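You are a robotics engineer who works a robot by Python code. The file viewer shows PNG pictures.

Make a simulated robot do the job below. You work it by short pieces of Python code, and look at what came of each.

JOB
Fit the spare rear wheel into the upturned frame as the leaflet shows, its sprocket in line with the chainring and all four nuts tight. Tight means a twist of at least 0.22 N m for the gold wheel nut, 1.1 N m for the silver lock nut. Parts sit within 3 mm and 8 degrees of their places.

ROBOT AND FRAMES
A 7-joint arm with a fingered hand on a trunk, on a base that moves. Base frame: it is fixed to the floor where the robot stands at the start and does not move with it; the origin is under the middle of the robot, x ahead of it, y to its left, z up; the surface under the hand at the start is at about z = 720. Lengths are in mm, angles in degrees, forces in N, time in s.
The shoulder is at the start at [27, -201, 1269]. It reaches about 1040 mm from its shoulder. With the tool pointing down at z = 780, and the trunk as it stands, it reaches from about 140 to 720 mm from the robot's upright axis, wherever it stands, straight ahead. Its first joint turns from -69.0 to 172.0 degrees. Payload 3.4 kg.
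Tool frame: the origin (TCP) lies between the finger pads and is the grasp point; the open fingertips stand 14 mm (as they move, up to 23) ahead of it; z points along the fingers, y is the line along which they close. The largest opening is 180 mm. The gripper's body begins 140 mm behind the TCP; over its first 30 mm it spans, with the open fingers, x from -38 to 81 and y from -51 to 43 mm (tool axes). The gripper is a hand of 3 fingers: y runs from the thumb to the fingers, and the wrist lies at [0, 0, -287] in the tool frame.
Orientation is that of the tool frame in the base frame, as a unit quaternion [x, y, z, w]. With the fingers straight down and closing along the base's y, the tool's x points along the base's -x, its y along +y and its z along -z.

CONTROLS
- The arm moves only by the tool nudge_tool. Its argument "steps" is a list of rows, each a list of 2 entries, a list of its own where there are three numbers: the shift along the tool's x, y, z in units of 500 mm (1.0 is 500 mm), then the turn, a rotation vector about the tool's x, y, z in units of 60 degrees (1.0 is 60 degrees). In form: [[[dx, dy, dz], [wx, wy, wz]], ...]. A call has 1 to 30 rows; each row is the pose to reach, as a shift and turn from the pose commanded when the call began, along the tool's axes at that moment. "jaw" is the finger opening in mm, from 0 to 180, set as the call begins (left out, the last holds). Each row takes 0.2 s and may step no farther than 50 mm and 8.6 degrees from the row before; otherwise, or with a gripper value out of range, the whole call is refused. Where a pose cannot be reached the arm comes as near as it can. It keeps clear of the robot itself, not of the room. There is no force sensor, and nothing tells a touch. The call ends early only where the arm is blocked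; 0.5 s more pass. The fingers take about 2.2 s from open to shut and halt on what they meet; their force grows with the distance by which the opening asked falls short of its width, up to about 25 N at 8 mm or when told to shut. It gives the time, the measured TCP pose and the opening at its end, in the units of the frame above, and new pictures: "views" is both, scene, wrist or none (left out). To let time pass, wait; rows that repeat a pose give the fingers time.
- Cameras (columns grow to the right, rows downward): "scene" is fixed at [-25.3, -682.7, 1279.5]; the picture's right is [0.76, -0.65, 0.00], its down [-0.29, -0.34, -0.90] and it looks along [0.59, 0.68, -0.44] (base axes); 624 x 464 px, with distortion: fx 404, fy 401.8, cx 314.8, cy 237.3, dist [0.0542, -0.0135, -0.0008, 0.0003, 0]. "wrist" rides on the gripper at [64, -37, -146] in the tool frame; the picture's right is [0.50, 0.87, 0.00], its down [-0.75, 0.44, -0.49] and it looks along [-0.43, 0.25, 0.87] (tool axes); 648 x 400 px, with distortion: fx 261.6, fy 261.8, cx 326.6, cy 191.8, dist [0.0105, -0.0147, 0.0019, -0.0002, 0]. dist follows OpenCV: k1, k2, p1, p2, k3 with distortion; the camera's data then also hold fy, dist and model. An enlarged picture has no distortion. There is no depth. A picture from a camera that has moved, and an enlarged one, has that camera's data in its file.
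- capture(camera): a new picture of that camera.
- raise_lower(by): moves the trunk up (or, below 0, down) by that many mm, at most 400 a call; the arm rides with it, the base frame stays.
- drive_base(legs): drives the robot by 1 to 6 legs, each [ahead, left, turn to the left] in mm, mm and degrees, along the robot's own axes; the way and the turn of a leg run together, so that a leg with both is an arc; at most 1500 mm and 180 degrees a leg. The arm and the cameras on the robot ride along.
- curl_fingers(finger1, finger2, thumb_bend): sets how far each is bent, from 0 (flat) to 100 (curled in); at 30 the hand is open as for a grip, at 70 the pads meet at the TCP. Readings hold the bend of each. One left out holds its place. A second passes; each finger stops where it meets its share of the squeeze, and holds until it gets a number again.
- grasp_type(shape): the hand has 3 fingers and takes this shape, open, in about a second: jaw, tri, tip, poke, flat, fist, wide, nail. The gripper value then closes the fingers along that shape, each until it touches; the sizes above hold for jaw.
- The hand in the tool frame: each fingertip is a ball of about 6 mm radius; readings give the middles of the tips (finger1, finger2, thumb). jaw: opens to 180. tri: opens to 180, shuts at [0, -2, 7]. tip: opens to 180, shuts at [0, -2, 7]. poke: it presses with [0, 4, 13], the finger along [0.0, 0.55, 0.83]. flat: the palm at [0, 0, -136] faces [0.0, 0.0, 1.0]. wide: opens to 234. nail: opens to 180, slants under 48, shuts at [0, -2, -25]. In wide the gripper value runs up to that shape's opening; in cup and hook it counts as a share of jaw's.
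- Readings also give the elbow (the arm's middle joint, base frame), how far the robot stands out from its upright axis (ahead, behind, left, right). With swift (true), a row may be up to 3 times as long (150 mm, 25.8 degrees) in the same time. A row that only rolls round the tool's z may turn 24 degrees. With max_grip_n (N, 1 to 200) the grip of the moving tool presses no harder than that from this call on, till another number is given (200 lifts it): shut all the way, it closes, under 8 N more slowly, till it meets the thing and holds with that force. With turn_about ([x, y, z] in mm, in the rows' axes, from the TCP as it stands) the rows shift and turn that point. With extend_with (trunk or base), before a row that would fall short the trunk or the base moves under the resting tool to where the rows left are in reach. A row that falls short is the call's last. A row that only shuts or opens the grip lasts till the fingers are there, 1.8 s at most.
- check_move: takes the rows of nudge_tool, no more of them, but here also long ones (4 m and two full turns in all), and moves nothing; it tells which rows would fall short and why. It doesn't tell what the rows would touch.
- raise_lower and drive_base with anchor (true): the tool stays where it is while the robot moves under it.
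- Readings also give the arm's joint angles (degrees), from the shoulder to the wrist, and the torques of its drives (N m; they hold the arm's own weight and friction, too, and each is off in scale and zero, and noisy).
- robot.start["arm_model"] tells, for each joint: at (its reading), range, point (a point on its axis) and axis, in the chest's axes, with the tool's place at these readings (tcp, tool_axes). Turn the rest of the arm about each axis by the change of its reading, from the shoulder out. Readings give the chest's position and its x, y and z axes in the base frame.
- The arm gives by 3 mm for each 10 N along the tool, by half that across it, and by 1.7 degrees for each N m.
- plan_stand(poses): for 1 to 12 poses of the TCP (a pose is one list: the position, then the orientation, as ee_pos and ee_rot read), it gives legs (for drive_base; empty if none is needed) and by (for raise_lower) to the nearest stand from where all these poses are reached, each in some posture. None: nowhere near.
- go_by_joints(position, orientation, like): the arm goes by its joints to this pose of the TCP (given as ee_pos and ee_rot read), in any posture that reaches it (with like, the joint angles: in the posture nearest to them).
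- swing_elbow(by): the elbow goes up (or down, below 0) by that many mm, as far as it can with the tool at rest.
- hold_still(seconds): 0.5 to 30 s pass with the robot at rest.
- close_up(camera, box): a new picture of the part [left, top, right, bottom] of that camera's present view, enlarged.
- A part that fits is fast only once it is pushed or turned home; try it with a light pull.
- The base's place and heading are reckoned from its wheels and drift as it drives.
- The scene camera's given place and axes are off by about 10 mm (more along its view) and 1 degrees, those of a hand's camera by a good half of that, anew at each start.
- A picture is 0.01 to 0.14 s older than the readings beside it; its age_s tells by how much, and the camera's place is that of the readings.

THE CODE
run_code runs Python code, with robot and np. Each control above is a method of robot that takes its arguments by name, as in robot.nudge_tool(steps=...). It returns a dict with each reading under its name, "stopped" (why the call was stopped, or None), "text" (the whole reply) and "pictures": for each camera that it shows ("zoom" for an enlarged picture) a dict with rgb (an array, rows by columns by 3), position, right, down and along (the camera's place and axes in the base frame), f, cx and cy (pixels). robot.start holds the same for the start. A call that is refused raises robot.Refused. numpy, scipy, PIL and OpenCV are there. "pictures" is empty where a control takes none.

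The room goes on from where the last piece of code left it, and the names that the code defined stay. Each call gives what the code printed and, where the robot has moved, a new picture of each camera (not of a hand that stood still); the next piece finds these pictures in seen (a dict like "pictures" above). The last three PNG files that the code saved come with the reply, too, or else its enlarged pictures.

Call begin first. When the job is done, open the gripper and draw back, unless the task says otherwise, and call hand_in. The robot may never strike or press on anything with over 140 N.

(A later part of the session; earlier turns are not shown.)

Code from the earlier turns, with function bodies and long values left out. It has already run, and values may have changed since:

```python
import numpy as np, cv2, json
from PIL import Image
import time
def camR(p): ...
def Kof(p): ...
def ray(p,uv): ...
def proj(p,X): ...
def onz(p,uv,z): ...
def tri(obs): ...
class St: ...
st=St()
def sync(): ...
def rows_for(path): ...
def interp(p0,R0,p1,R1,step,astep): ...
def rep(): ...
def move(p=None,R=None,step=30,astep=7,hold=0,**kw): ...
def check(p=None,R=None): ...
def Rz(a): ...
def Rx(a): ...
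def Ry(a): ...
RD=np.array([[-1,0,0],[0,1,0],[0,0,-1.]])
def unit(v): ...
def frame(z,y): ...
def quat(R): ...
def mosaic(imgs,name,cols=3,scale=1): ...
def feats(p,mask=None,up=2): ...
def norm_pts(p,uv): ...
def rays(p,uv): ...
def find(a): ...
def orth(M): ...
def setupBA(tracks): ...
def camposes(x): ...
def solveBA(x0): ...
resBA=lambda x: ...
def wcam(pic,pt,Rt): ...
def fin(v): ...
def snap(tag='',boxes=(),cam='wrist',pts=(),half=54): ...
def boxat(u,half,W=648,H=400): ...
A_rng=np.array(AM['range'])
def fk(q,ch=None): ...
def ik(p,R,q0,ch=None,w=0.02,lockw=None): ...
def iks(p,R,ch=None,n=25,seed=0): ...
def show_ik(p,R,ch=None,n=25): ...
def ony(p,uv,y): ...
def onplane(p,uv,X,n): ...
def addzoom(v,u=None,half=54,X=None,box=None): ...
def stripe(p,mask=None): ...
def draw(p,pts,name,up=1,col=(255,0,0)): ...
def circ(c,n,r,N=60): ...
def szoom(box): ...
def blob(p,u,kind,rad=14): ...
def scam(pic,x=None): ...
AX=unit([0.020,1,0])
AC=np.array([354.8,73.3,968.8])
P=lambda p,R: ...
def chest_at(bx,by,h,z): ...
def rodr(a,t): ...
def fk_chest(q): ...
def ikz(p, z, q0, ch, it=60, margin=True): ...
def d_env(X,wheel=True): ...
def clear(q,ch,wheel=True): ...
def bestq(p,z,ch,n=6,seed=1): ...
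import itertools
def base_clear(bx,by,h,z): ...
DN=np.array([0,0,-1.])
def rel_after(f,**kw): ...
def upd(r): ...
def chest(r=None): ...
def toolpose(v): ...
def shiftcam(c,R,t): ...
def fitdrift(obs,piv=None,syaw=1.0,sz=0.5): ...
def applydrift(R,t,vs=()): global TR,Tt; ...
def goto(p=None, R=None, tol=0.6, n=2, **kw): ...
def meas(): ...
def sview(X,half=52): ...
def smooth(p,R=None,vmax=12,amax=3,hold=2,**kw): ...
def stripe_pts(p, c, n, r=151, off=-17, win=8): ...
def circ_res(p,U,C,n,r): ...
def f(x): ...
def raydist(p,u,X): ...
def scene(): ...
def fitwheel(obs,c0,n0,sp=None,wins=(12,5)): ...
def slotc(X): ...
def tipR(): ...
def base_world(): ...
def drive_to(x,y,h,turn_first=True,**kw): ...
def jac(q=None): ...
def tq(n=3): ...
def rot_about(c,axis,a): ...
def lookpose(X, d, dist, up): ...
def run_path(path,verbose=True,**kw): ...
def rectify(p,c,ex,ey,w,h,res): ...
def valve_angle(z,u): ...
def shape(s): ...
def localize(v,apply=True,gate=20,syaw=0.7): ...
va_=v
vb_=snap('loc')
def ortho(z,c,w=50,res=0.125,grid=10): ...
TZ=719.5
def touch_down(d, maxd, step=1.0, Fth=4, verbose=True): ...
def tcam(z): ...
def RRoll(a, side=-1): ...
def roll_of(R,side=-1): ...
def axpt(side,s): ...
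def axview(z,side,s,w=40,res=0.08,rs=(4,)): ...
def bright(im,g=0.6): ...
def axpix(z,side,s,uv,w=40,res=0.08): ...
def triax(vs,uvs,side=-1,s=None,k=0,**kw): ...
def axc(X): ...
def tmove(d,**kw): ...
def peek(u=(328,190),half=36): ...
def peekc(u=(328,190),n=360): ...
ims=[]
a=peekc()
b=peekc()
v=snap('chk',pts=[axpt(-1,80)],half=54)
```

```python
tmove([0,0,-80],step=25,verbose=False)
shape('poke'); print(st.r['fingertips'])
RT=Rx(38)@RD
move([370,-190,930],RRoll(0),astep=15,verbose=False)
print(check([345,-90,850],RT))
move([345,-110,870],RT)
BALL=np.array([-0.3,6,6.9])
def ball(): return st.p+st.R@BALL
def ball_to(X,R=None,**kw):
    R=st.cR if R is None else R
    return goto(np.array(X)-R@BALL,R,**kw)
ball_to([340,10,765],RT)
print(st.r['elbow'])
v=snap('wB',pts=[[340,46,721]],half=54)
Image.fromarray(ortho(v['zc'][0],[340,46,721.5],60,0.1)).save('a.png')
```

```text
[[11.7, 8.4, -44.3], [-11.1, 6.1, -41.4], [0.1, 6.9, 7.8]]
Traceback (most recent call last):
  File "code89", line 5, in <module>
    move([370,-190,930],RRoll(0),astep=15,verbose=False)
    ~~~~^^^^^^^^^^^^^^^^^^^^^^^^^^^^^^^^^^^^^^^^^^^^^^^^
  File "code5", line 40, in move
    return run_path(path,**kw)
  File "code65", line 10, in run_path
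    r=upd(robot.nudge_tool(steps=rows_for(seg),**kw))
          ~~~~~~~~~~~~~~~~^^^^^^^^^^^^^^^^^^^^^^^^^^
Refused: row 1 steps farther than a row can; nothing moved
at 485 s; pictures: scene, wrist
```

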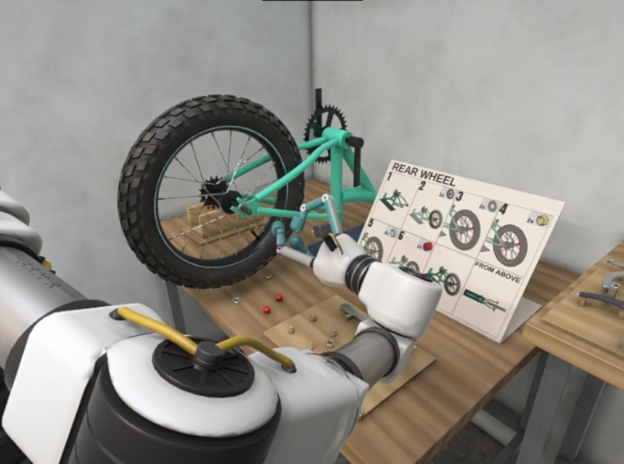

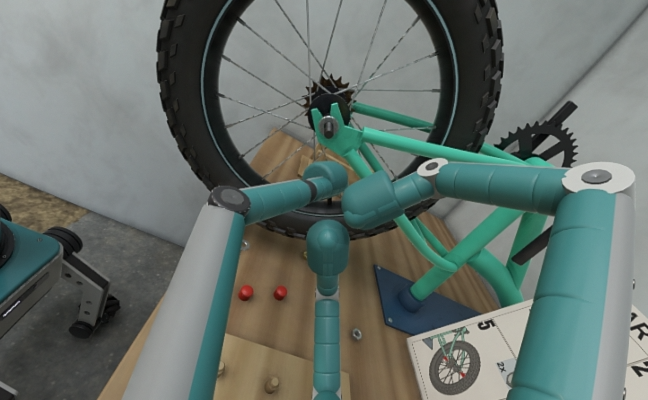

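```python
move([370,-190,930],RRoll(0),verbose=False)
print(check([345,-110,870],RT))
move([345,-110,870],RT)
BALL=np.array([-0.3,6,6.9])
def ball(): return st.p+st.R@BALL
def ball_to(X,R=None,**kw):
    R=st.cR if R is None else R
    return goto(np.array(X)-R@BALL,R,**kw)
ball_to([340,5,765],RT)
print(st.r['elbow'])
v=snap('wB',pts=[[340,46,721]],half=54)
Image.fromarray(ortho(v['zc'][0],[340,46,721.5],60,0.1)).save('a.png')
```

```text
every row is in reach
fingertips at the last pose, as now bent (base frame): [[326.0, -128.0, 911.0], [353.0, -129.0, 912.0], [340.0, -102.0, 865.0]]
t=490 p [ 343.9 -110.2  869.4] err [-1.1 -0.2 -0.6] werr [-0.08, -0.03, -0.29] open 0.2 q [ 82.   73.8 -81.9 106.5 -62.   66.2 113.3]
t=491 p [339.3  -4.3 767.6] err [-1.5 -0.5  0.2] werr [-0.08, 0.07, -0.26] open 0.2 q [ 77.3  61.2 -89.9 107.2 -73.   51.  122.5]
[113.2, -447.4, 1059.3]
at 491 s; pictures: scene, wrist, a.png
```

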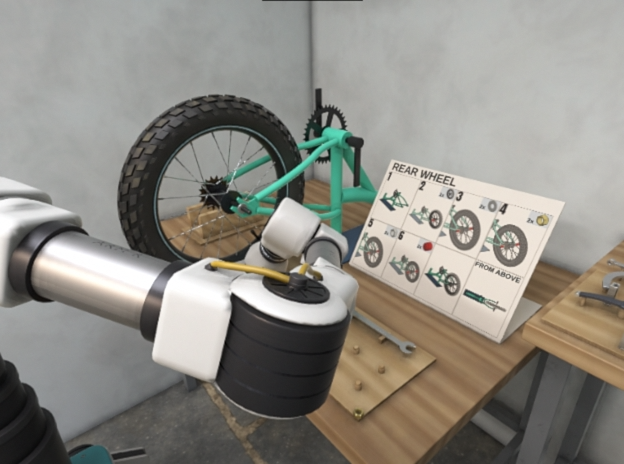

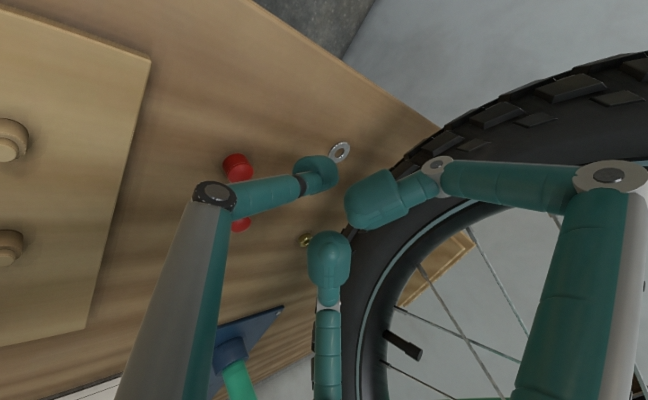

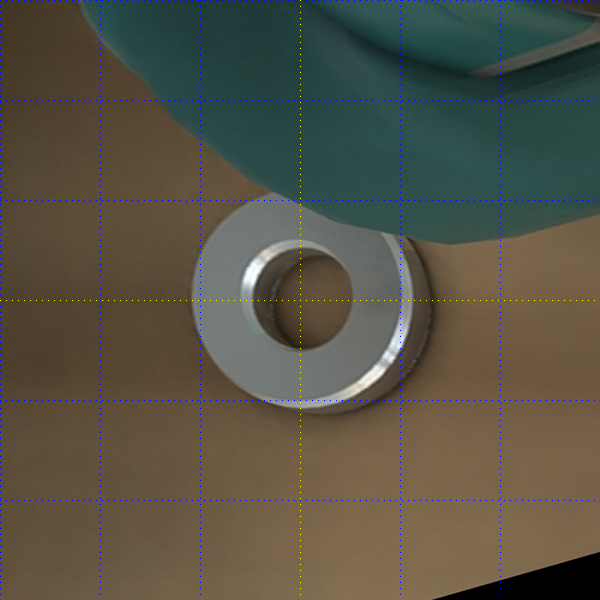

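```python
move(st.cp+[0,10,-25],step=8,verbose=False)
ball_to([340.5,46.3,735],step=8)
touch_down(DN,14,1.2,4); print(ball())
a=peekc((328,175),398)
move(st.cp+[0,-25,0],step=4,hold=1); print(ball())
b=peekc((328,175),398)
mosaic([a,b],'a.png',2,1.3)
```

```text
t=496 p [339.6  37.3 737.6] err [-0.5  1.1 -0.7] werr [-0.19, -0.11, -0.08] open 0.2 q [ 75.5  55.2 -91.3 105.5 -77.8  47.3 127.1]
[(-733.7, -0.2), (-733.8, 0.2), (-733.0, 1.2), (-731.1, 2.6), (-730.2, 3.7), (-732.2, 5.8)]
[340.6  45.3 730.5]
t=502 p [341.   11.1 732.4] err [ 0.9 -0.1  2.8] werr [0.28, -0.22, -0.12] open 0.2 q [ 73.6  58.1 -90.4 104.6 -75.2  47.7 121.8]
[341.3  20.1 730.7]
at 502 s; pictures: scene, wrist, a.png
```

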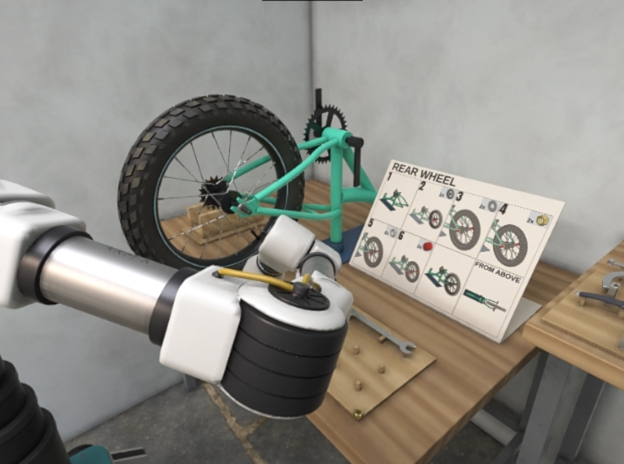

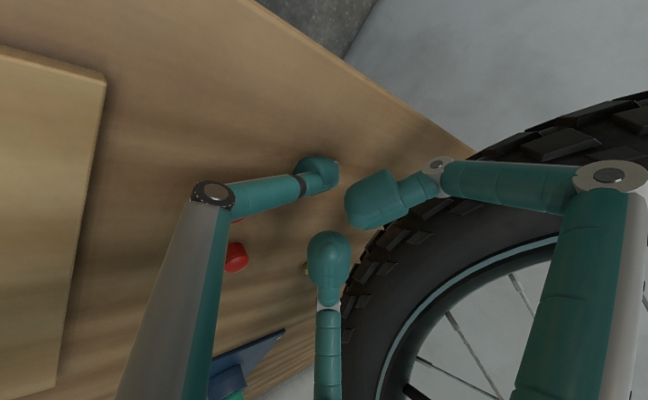

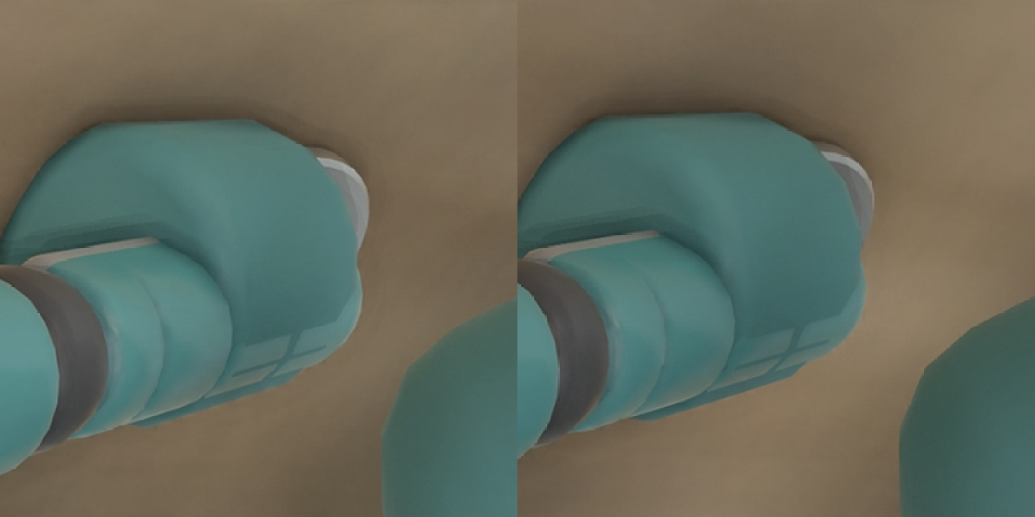

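```python
move(st.cp+[0,0,14],step=5,verbose=False)
RT=Rx(30)@RD
ball_to([345,-5,765],RT)
v=snap('wB',pts=[[341,21,721]],half=54)
Image.fromarray(ortho(v['zc'][0],[341,21,721.5],60,0.1)).save('a.png')
```

```text
t=506 p [343.4 -13.6 769.3] err [ 0.4  0.7 -1. ] werr [0.02, 0.14, -0.12] open 0.2 q [ 82.5  58.3 -91.7 107.5 -80.   56.9 131.5]
at 506 s; pictures: scene, wrist, a.png
```

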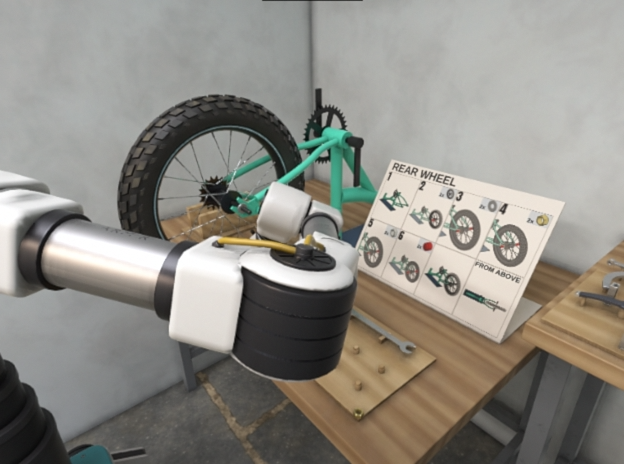

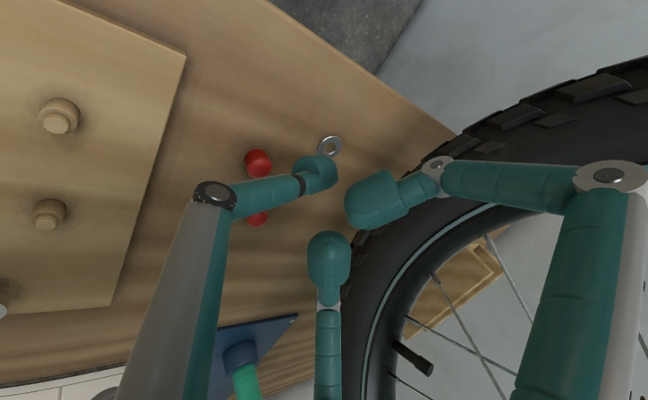

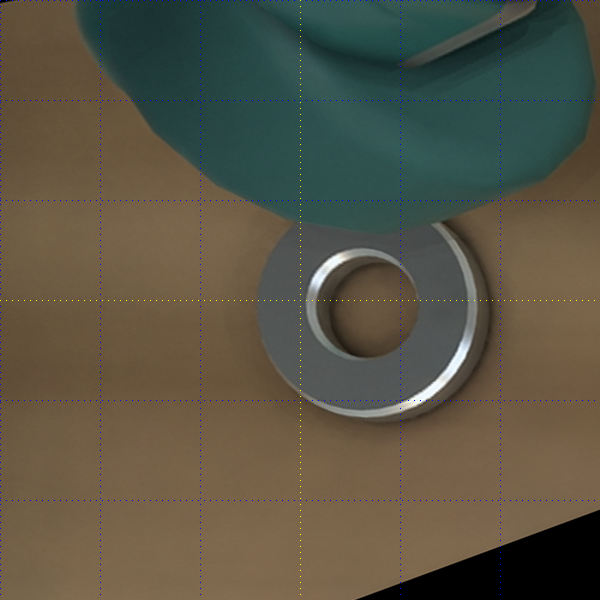

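```python
ball_to([340.7,18,737],step=8)
touch_down(DN,14,1.2,4); print(ball())
ims=[peekc((328,175),398)]
off=st.cp-st.p; 
def drag_to(xy,step=8):
    d=np.r_[np.array(xy,float)-ball()[:2],0]
    move(st.cp+d,step=step,hold=1,verbose=False); print(ball(),(st.p-st.cp)[2].round(1)); ims.append(peekc((328,175),398))
drag_to([400,20]); drag_to([482,20]); drag_to([482,-64])
mosaic(ims,'a.png',4,1)
```

```text
t=508 p [340.7   9.1 739.4] err [ 0.3  0.6 -2.6] werr [0.02, 0.14, -0.12] open 0.2 q [ 80.2  55.1 -92.8 106.5 -83.2  54.1 133.7]
[(-737.9, 0.4), (-737.4, 0.4), (-734.4, 0.1), (-734.3, -0.3), (-732.6, 0.4), (-731.1, 1.3), (-730.0, 2.7), (-730.3, 3.9), (-730.7, 6.5)]
[340.5  18.2 727.7]
[401.4  19.3 728.6] 1.9
[479.9  19.7 731.3] 4.6
[481.7 -62.4 728.6] 1.9
at 524 s; pictures: scene, wrist, a.png
```

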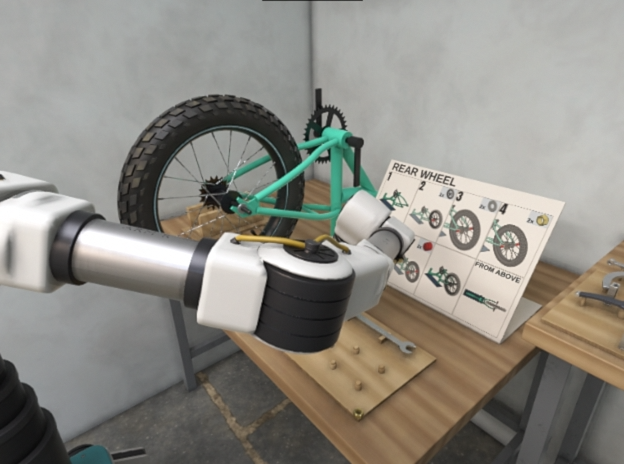

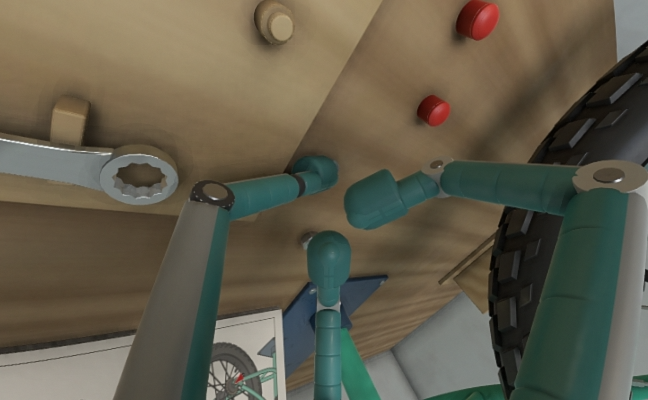

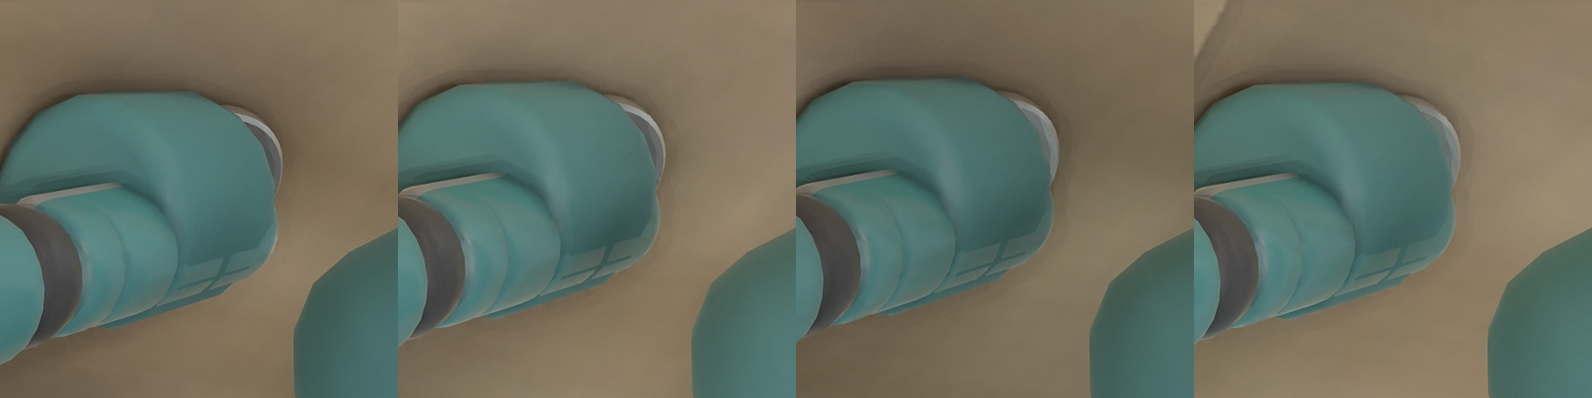

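```python
a=rectify(va_['c'],[545,-70,724],[0,-1,0],[-1,0,0],120,120,0.25); b=rectify(vb_['c'],[545,-70,724],[0,-1,0],[-1,0,0],120,120,0.25)
mosaic([ortho(va_['c'],[545,-70,725.5],120,0.25),ortho(vb_['c'],[545,-70,725.5],120,0.25),ortho(va_['zc'][4],[548,-42,727],48,0.1)],'a.png',3)
```

```text
at 524 s; pictures: a.png
```

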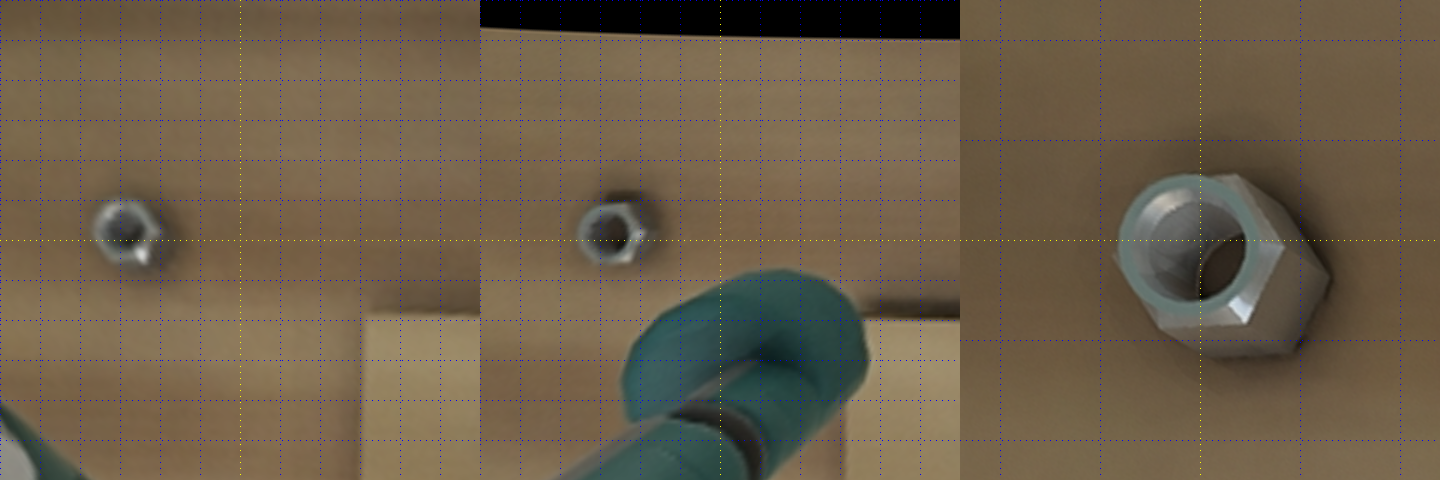

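```python
ims=[]
drag_to([522,-66]); drag_to([550,-80]); drag_to([585,-100]); drag_to([585,-250])
move(st.cp+[0,0,14],step=5,verbose=False); move(st.cp+[-20,0,60],hold=1)
mosaic(ims,'a.png',4,1)
```

```text
[521.5 -68.6 730. ] 3.3
[552.7 -79.6 728.9] 2.2
[584.2 -98.9 729.3] 2.5
[ 585.7 -251.2  730.3] 3.5
t=538 p [ 563.1 -259.7  801.8] err [-1.3 -0.5 -1.9] werr [0.02, 0.03, -0.15] open 0.2 q [ 85.6  45.6 -83.9  40.2 -63.9  85.8  80.7]
at 538 s; pictures: scene, wrist, a.png
```

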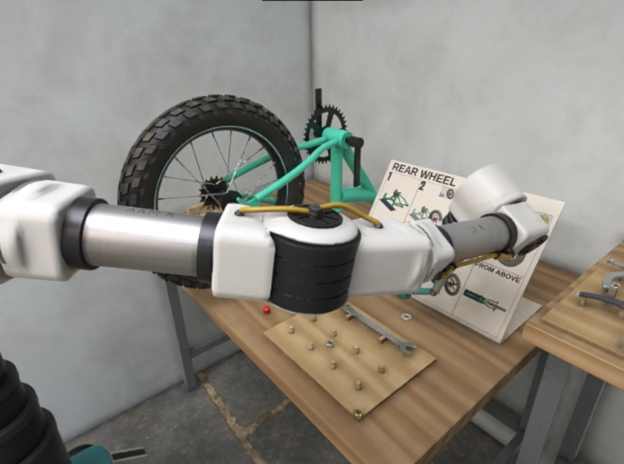

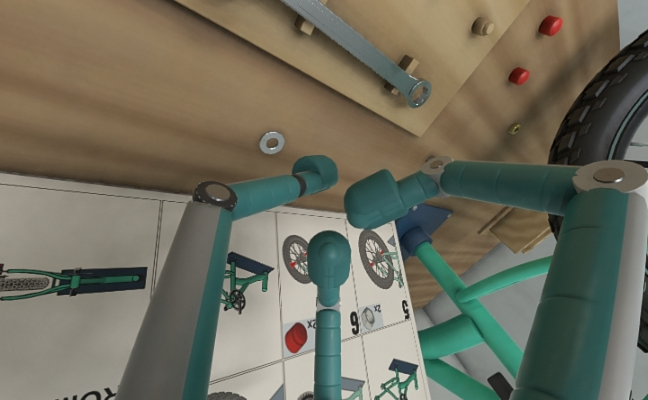

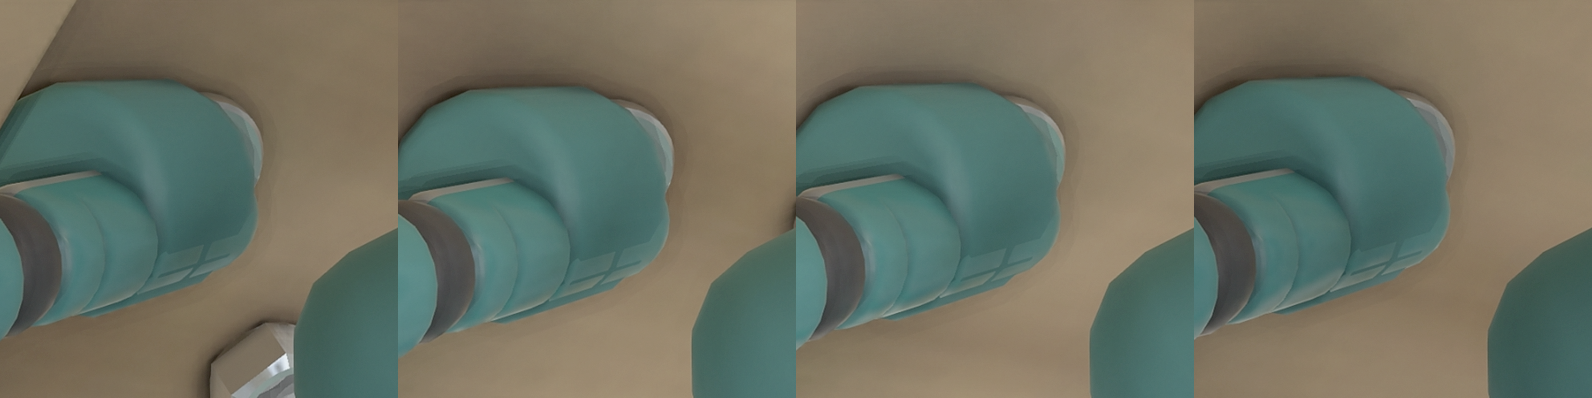

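```python
move([545,-100,800],verbose=False)
ball_to([556,-55,770])
v=snap('s1',pts=[[547,-42,727]],half=54)
Image.fromarray(ortho(v['zc'][0],[547,-42,727],60,0.1)).save('a.png')
```

```text
t=542 p [555.  -63.9 773.1] err [-0.4 -0.5 -1.4] werr [0.02, 0.03, -0.15] open 0.2 q [ 83.7  39.  -86.6  59.3 -67.1  71.3 102.6]
at 542 s; pictures: scene, wrist, a.png
```

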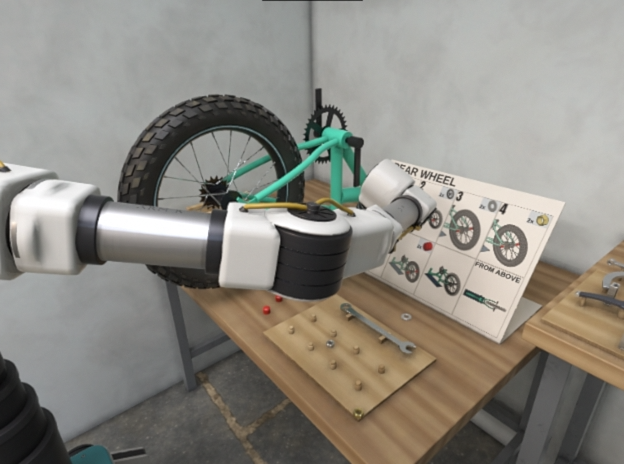

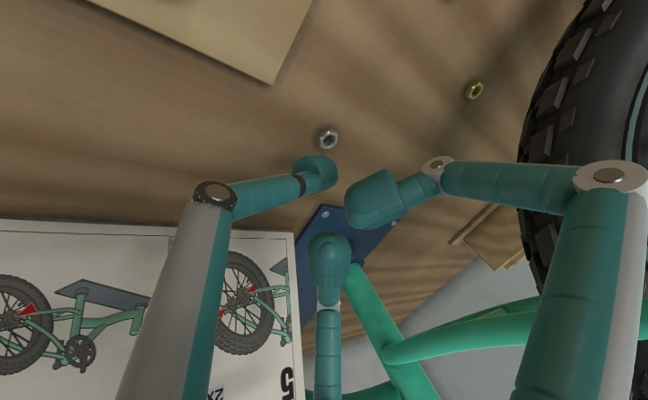

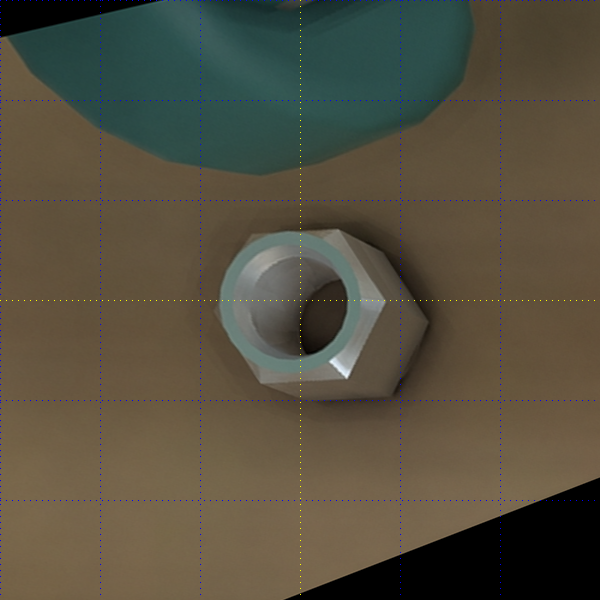

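```python
ball_to([546.7,-37.5,744],step=8)
touch_down(DN,14,1.0,3); print(ball())
ims=[peekc((328,175),398)]
drag_to([556,-55],4); drag_to([585,-100],6); drag_to([585,-150],6)
move(st.cp+[0,0,14],step=5,verbose=False); move(st.cp+[0,0,50],hold=1)
mosaic(ims,'a.png',4,1)
```

```text
t=544 p [545.8 -46.5 747.4] err [ 0.   0.2 -0.4] werr [0.02, 0.03, -0.15] open 0.2 q [ 81.6  38.5 -87.   61.3 -68.2  68.1 103.9]
[(-746.0, 0.2), (-742.5, 0.5), (-741.3, 0.2), (-739.6, 0.4), (-739.2, 0.7), (-739.3, 0.4), (-738.6, 0.5), (-738.5, 2.8), (-738.3, 4.7)]
[546.6 -38.8 735.4]
[555.  -52.9 736.5] 2.1
[585.3 -99.6 735.2] 0.8
[ 585.  -151.2  735.7] 1.3
t=561 p [ 587.1 -161.8  797.8] err [ 2.2 -1.3 -3.5] werr [-0.09, 0.03, -0.15] open 0.2 q [ 85.8  39.3 -84.7  43.9 -64.8  80.8  89.5]
at 561 s; pictures: scene, wrist, a.png
```

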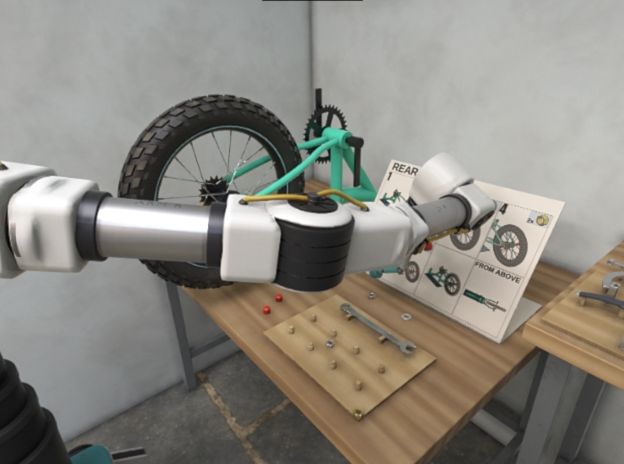

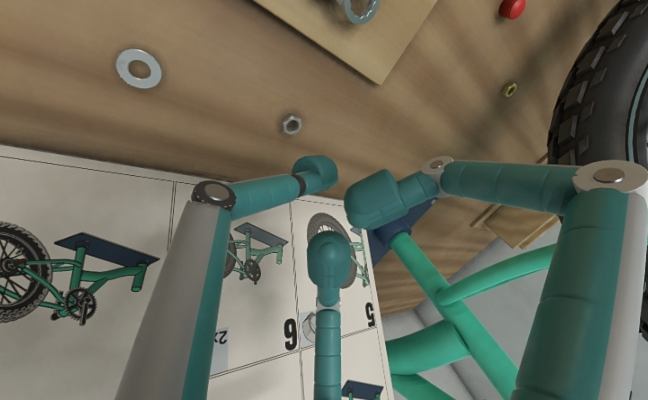

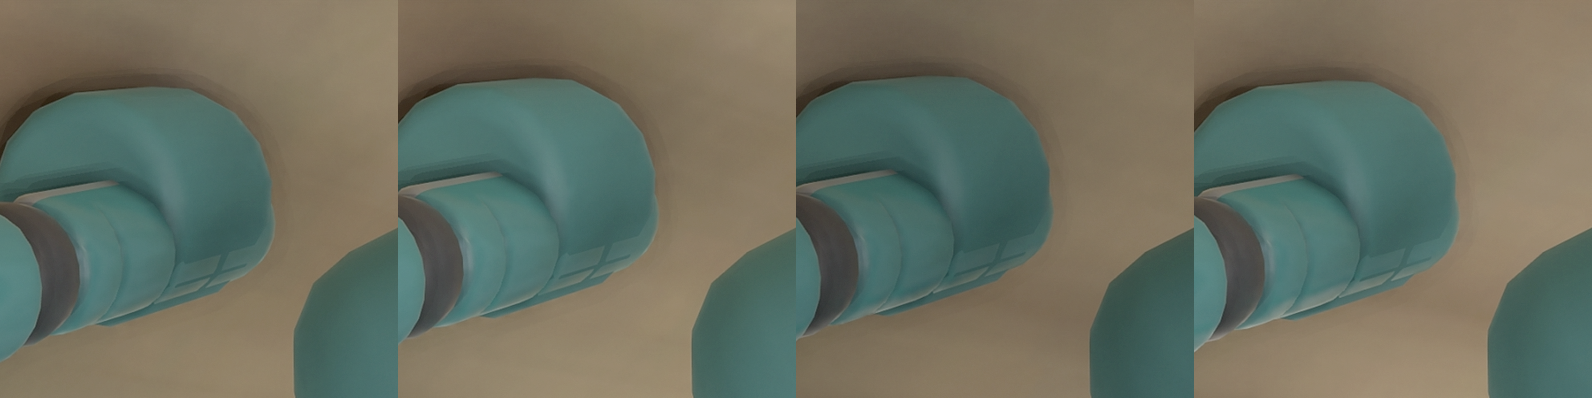

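```python
def chest_at(bx,by,h,z):
    off=np.interp(z,[1135,1266,1437],[46,12,4]); pit=np.interp(z,[1135,1266,1437],[8,1.6,0.5])
    return np.array([bx,by,z])+Rz(h)@np.array([off,-4,0]),Rz(h)@Ry(pit)
def marg(q): return np.minimum(q-A_rng[:,0],A_rng[:,1]-q)[:6].min()
t0=time.time();res=[]
zd=np.array([0,-np.sin(np.radians(42)),-np.cos(np.radians(42))])
for bx,by,h,z in itertools.product([-300,-200,-100,-20],[150,230,300],[75,90,105,120],[1266,1350,1430]):
    bc=base_clear(bx,by,h,z)
    if min(bc[:3])<30 or bc[3]>300: continue
    ch=chest_at(bx,by,h,z)
    q,e=ikz(np.array([360,300,1000.]),DN,np.array([60,80,-70,100,-90,90,0.]),ch,30)
    if e>1: continue
    ms=[];ok_=True
    for a in (30,60,90):
        zz=np.array([0,-np.sin(np.radians(a)),-np.cos(np.radians(a))])
        q,e=ikz(np.array([358,300-a,985.]),zz,q,ch,25); ok_&=e<1
    q1=q.copy(); m1=marg(q); c1=clear(q,ch)
    q2,e=ikz(AC+AX*56,-AX,q,ch,25); ok_&=e<1
    q3,e3=ikz(np.array([436,260,700.]),DN,np.array([60,80,-70,100,-90,90,0.]),ch,30)
    if ok_: res.append((round(min(m1,marg(q2)),1),(bx,by,h,z),np.round(q1[:6]).tolist(),round(c1[0]),c1[1],np.round(fk(q1,ch)[2][3]).tolist(),np.round(q2[:6]).tolist(),round(e3),round(marg(q3))))
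for r_ in sorted(res,reverse=True)[:20]: print(r_)
print(time.time()-t0)
```

```text
(np.float64(36.9), (-300, 230, 120, 1266), [-29.0, 99.0, -91.0, 77.0, -50.0, 77.0], -38, (2, 'wall'), [186.0, 560.0, 1293.0], [-26.0, 93.0, -102.0, 78.0, -46.0, 67.0], 66, 0)
(np.float64(32.8), (-100, 230, 120, 1430), [-3.0, 81.0, -94.0, 84.0, -60.0, 82.0], -13, (2, 'wall'), [392.0, 529.0, 1340.0], [-9.0, 76.0, -97.0, 85.0, -58.0, 72.0], 237, 0)
(np.float64(32.6), (-300, 230, 120, 1350), [-25.0, 87.0, -88.0, 65.0, -53.0, 82.0], -5, (2, 'wall'), [204.0, 525.0, 1307.0], [-26.0, 83.0, -97.0, 66.0, -48.0, 73.0], 87, 0)
(np.float64(28.8), (-300, 230, 120, 1430), [-12.0, 75.0, -102.0, 49.0, -50.0, 86.0], 20, (2, 'wall'), [195.0, 500.0, 1304.0], [-20.0, 70.0, -102.0, 49.0, -45.0, 78.0], 0, 20)
(np.float64(21.4), (-100, 150, 120, 1430), [3.0, 81.0, -90.0, 78.0, -60.0, 94.0], 57, (2, 'wall'), [387.0, 459.0, 1340.0], [-3.0, 78.0, -94.0, 81.0, -58.0, 82.0], 53, 0)
(np.float64(20.2), (-300, 150, 120, 1350), [-21.0, 87.0, -81.0, 57.0, -58.0, 95.0], 66, (2, 'wall'), [201.0, 450.0, 1303.0], [-22.0, 85.0, -91.0, 61.0, -52.0, 84.0], 37, 0)
(np.float64(19.5), (-200, 150, 120, 1430), [-5.0, 80.0, -89.0, 62.0, -61.0, 95.0], 68, (2, 'wall'), [291.0, 448.0, 1333.0], [-10.0, 78.0, -94.0, 66.0, -56.0, 85.0], 0, 35)
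(np.float64(17.8), (-300, 150, 120, 1430), [-4.0, 73.0, -102.0, 39.0, -54.0, 97.0], 78, (3, 'wall'), [183.0, 434.0, 1291.0], [-12.0, 71.0, -103.0, 43.0, -48.0, 88.0], 50, 0)
(np.float64(12.5), (-100, 230, 105, 1430), [6.0, 78.0, -81.0, 83.0, -75.0, 103.0], 78, (3, 'wall'), [442.0, 412.0, 1322.0], [3.0, 77.0, -90.0, 85.0, -74.0, 91.0], 0, 5)
(np.float64(12.2), (-300, 230, 105, 1430), [9.0, 76.0, -92.0, 48.0, -79.0, 103.0], 78, (3, 'wall'), [239.0, 413.0, 1311.0], [2.0, 75.0, -98.0, 51.0, -71.0, 92.0], 0, 1)
(np.float64(11.3), (-200, 230, 105, 1430), [3.0, 79.0, -80.0, 69.0, -79.0, 104.0], 78, (3, 'wall'), [346.0, 407.0, 1330.0], [-1.0, 79.0, -89.0, 71.0, -74.0, 92.0], 0, 35)
(np.float64(11.3), (-300, 230, 105, 1350), [-20.0, 89.0, -61.0, 65.0, -80.0, 104.0], 78, (3, 'wall'), [258.0, 408.0, 1316.0], [-21.0, 89.0, -73.0, 67.0, -74.0, 92.0], 0, 2)
(np.float64(11.0), (-200, 230, 90, 1266), [-55.0, 116.0, -22.0, 93.0, -67.0, 103.0], 78, (3, 'wall'), [352.0, 406.0, 1331.0], [-44.0, 107.0, -35.0, 96.0, -75.0, 100.0], 0, 20)
(np.float64(10.6), (-20, 150, 105, 1430), [37.0, 71.0, -108.0, 83.0, -65.0, 104.0], 78, (3, 'wall'), [489.0, 396.0, 1302.0], [30.0, 72.0, -110.0, 88.0, -66.0, 94.0], 0, 9)
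(np.float64(7.9), (-100, 300, 90, 1430), [33.0, 73.0, -105.0, 85.0, -82.0, 107.0], 78, (3, 'wall'), [461.0, 389.0, 1309.0], [28.0, 74.0, -110.0, 86.0, -82.0, 96.0], 0, 29)
(np.float64(7.8), (-300, 230, 90, 1266), [-58.0, 113.0, -21.0, 75.0, -73.0, 106.0], 78, (3, 'wall'), [260.0, 393.0, 1312.0], [-45.0, 105.0, -35.0, 79.0, -80.0, 102.0], 0, 20)
(np.float64(6.8), (-100, 150, 105, 1430), [32.0, 75.0, -103.0, 75.0, -71.0, 108.0], 78, (3, 'wall'), [423.0, 376.0, 1315.0], [27.0, 76.0, -108.0, 80.0, -69.0, 97.0], 0, 52)
(np.float64(6.4), (-100, 230, 90, 1430), [52.0, 67.0, -123.0, 79.0, -75.0, 109.0], 78, (3, 'wall'), [445.0, 376.0, 1309.0], [41.0, 71.0, -119.0, 83.0, -78.0, 101.0], 0, 45)
(np.float64(6.1), (-300, 300, 90, 1430), [30.0, 74.0, -101.0, 53.0, -94.0, 109.0], 78, (3, 'wall'), [262.0, 384.0, 1310.0], [25.0, 75.0, -108.0, 54.0, -87.0, 98.0], 0, 25)
(np.float64(5.9), (-20, 150, 90, 1430), [60.0, 55.0, -129.0, 78.0, -63.0, 109.0], 78, (3, 'wall'), [484.0, 367.0, 1293.0], [50.0, 61.0, -123.0, 84.0, -68.0, 103.0], 0, 32)
5.813628673553467
at 561 s; pictures: none, as the robot has not moved
```

```python
move([540,-220,850],Rz(30)@RD,verbose=False)
shape('nail'); move(jaw=36,max_grip_n=5,hold=6,verbose=False)
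goto([585,-256,750],Rz(30)@RD)
v=snap('wB',pts=[[585,-256,721]],half=54); localize(v,apply=False)
Image.fromarray(ortho(v['zc'][0],[585,-256,721.5],60,0.1)).save('a.png'); print(v['tp'])
```

```text
t=569 p [ 585.  -256.3  751.1] err [ 0.2 -0.6 -1.2] werr [-0.28, 0.16, -0.38] open 35.8 q [ 93.4  37.6 -97.7  47.5 -86.1  80.1  69.6]
localize [0.13, -0.21, 0.07, 0.96] n 43 inl 28 med 0.75
[ 585.  -255.8  750.3]
at 569 s; pictures: scene, wrist, a.png
```

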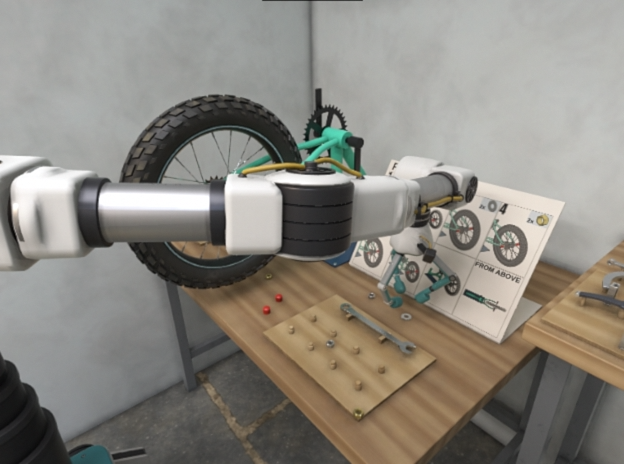

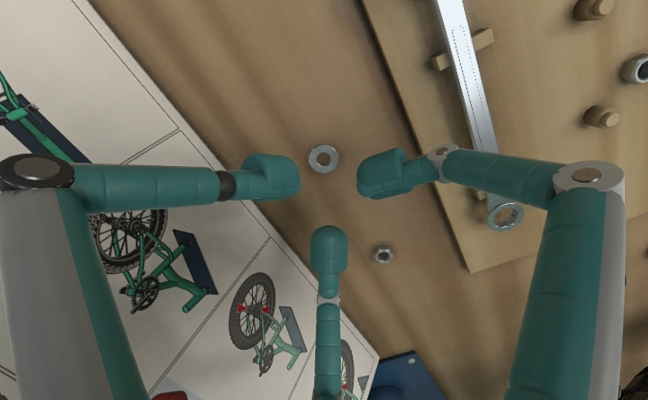

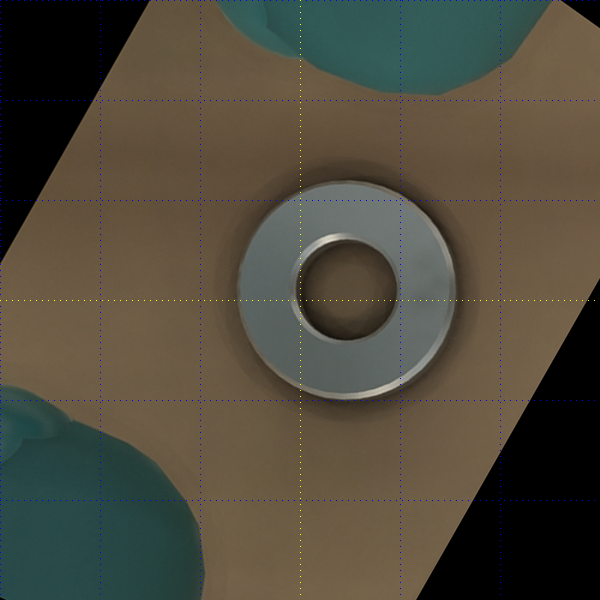

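```python
def pick_nail(xy,zsurf=TZ,grip=5):
    goto([xy[0],xy[1],zsurf-19+7],step=10)
    touch_down(DN,12,1.0,3.5); tmove([0,0,-0.6],hold=1,verbose=False)
    a=peekc((328,200),398)
    move(jaw=0,max_grip_n=grip,hold=8); b=peekc((328,200),398)
    move(st.cp+[0,0,32],step=8,hold=2); c=peekc((328,200),398); print(st.r['fingertips'])
    mosaic([a,b,c],'a.png',3,1.2)
pick_nail((586,-260.5))
```

```text
t=572 p [ 587.2 -260.3  707.3] err [-0.1  0.8 -1.8] werr [-0.28, 0.16, -0.38] open 35.8 q [ 89.6  36.  -97.5  43.7 -86.1  76.7  67.5]
[(-706.1, 0.4), (-706.2, 0.6), (-703.7, -0.7), (-703.5, 0.5), (-700.8, 0.3), (-700.7, 1.6), (-700.6, 3.0), (-700.5, 4.7)]
t=582 p [ 588.4 -259.8  700.5] err [1.1 1.3 0.3] werr [-0.28, 0.16, -0.38] open 16.2 q [ 88.8  35.4 -97.5  42.6 -86.1  76.1  67. ]
t=584 p [ 587.4 -260.4  731.3] err [ 0.1  0.7 -0.9] werr [-0.28, 0.16, -0.38] open 0.3 q [ 91.5  36.7 -97.2  45.1 -86.3  78.7  68.2]
[[4.9, 3.1, -25.4], [-4.8, 3.1, -24.5], [-0.5, -4.8, -25.2]]
at 584 s; pictures: scene, wrist, a.png
```

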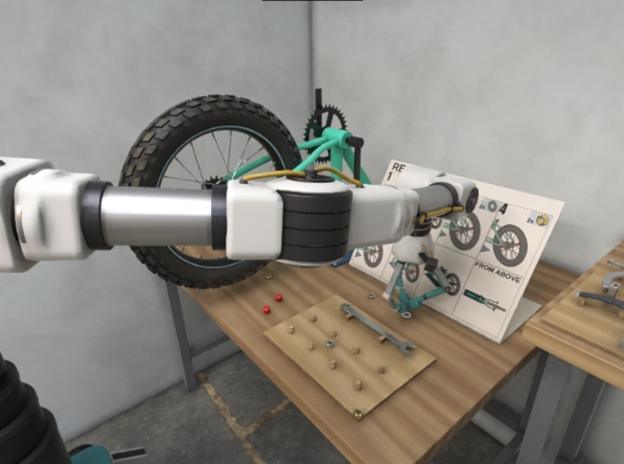

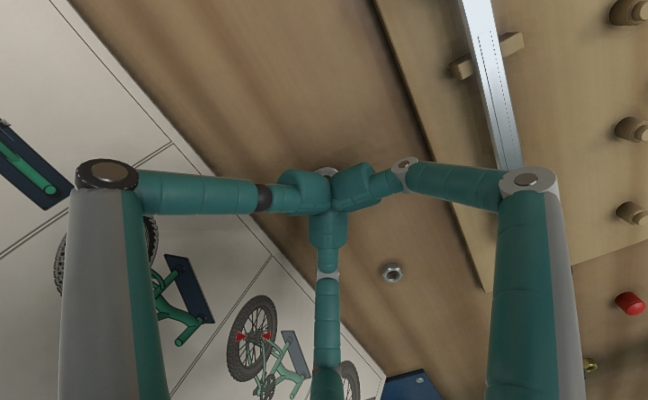

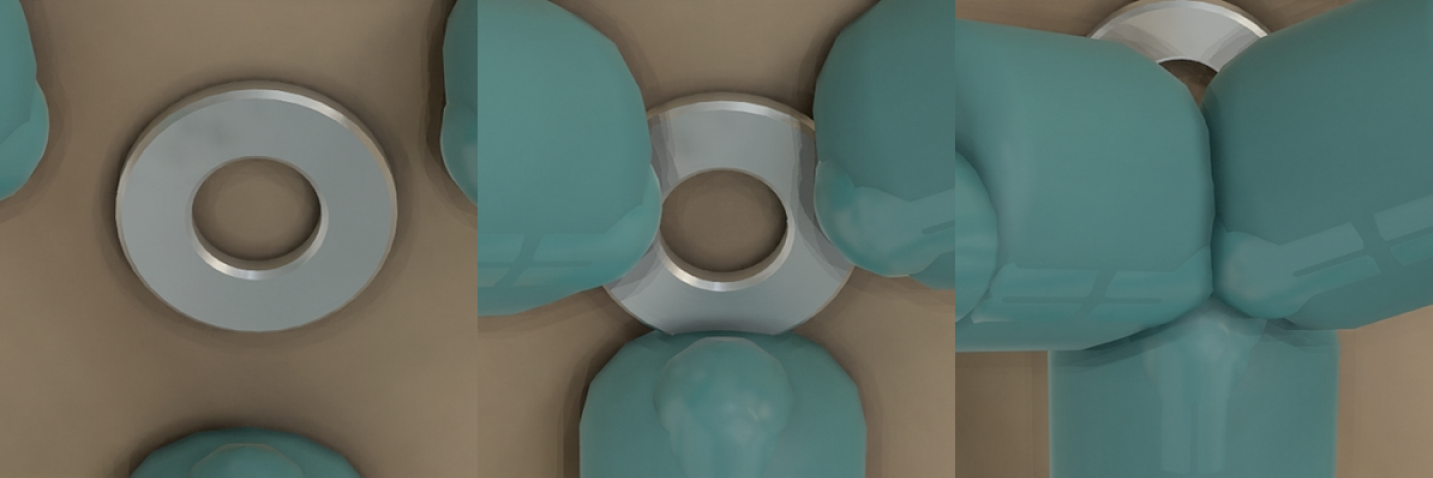

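```python
move(jaw=36,hold=8,verbose=False)
v=snap('wB',pts=[[586,-260,721]],half=54)
def findwasher(v,g):
    im=rectify(v['zc'][0],[g[0],g[1],721.5],[0,-1,0],[-1,0,0],44,44,0.1).astype(float)
    m=((im[...,2]>0.9*im[...,0])&(im[...,1]<1.25*im[...,0])&(im.sum(2)>150)).astype(np.uint8)
    m=cv2.morphologyEx(m,cv2.MORPH_OPEN,np.ones((5,5))); n,l,s,c=cv2.connectedComponentsWithStats(m); k=1+s[1:,4].argmax()
    ys,xs=np.nonzero(l==k); (cx,cy),r=cv2.minEnclosingCircle(np.c_[xs,ys].astype(np.float32))
    return np.array([g[0]-(cy-220)*0.1,g[1]-(cx-220)*0.1]),r*0.1
xy,r_=findwasher(v,(586,-260)); print(xy,r_)
def pick_nail(xy,zsurf=TZ,grip=5,Fth=6,back=0.0):
    goto([xy[0],xy[1],zsurf-19+6],step=10)
    touch_down(DN,12,1.0,Fth); 
    if back: tmove([0,0,-back],hold=1,verbose=False)
    a=peekc((328,200),398)
    move(jaw=0,max_grip_n=grip,hold=8); b=peekc((328,200),398)
    move(st.cp+[0,0,16],step=8,hold=2); c=peekc((328,200),398); print(st.r['fingertips'])
    mosaic([a,b,c],'a.png',3,1.2)
pick_nail(xy)
```

```text
[ 590.7 -257.1] 10.724348449707032
t=589 p [ 591.6 -258.8  708. ] err [ 2.1  0.  -0.7] werr [-0.28, 0.16, -0.38] open 35.4 q [ 89.4  35.1 -97.1  42.2 -86.3  76.9  66.9]
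[(-705.4, 0.4), (-705.7, 0.4), (-703.4, 0.7), (-701.3, 0.3), (-701.7, 0.3), (-700.8, 0.6), (-700.8, 2.2), (-700.3, 3.6), (-700.2, 5.1), (-700.7, 7.1)]
t=598 p [ 590.2 -258.   700.8] err [0.7 0.8 3.6] werr [-0.25, 0.05, -0.38] open 18.7 q [ 88.5  34.9 -97.   41.7 -86.4  76.1  66.7]
t=599 p [ 588.8 -258.7  712.3] err [-0.7  0.1 -0.9] werr [-0.25, 0.05, -0.38] open 17.7 q [ 89.8  35.8 -97.   43.6 -86.6  77.3  67.7]
[[11.4, 6.0, -25.4], [-11.6, 7.0, -25.4], [-0.3, -15.1, -26.4]]
at 599 s; pictures: scene, wrist, a.png
```

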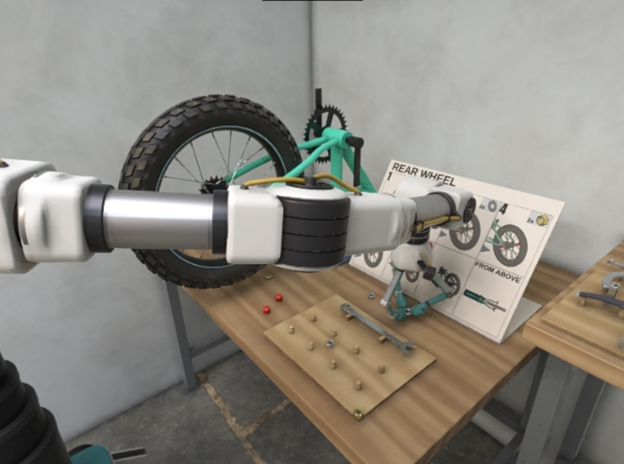

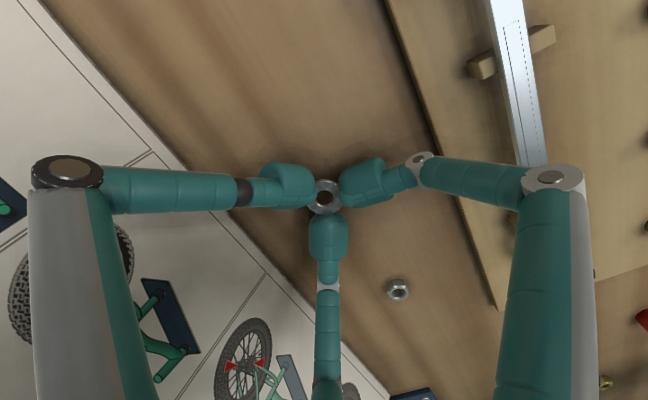

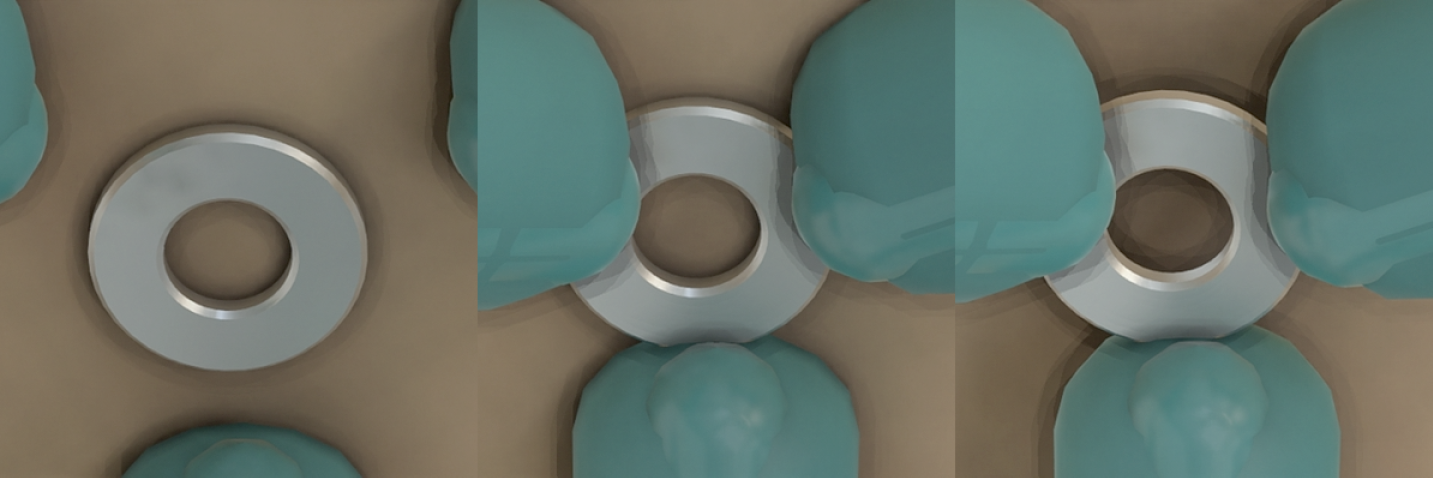

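```python
ims=[peekc((328,200),398)]
for k in range(3):
    p0=st.cp.copy()
    run_path([(p0+d,st.cR) for d in ([0,15,3],[0,-15,0],[0,15,3],[0,0,0],[0,0,0])],verbose=False)
    upd(robot.hold_still(seconds=15)); ims.append(peekc((328,200),398)); print(st.r['opening'],st.r['fingertips'])
mosaic(ims,'a.png',4,1)
```

```text
17.4 [[12.2, 4.6, -24.6], [-13.3, 5.8, -25.5], [-0.3, -15.1, -26.4]]
0.0 [[4.4, 1.6, -24.7], [-5.6, 2.1, -24.4], [0.4, -6.0, -24.8]]
0.0 [[4.4, 1.6, -24.7], [-5.6, 2.1, -24.4], [0.4, -6.0, -24.8]]
at 649 s; pictures: scene, wrist, a.png
```

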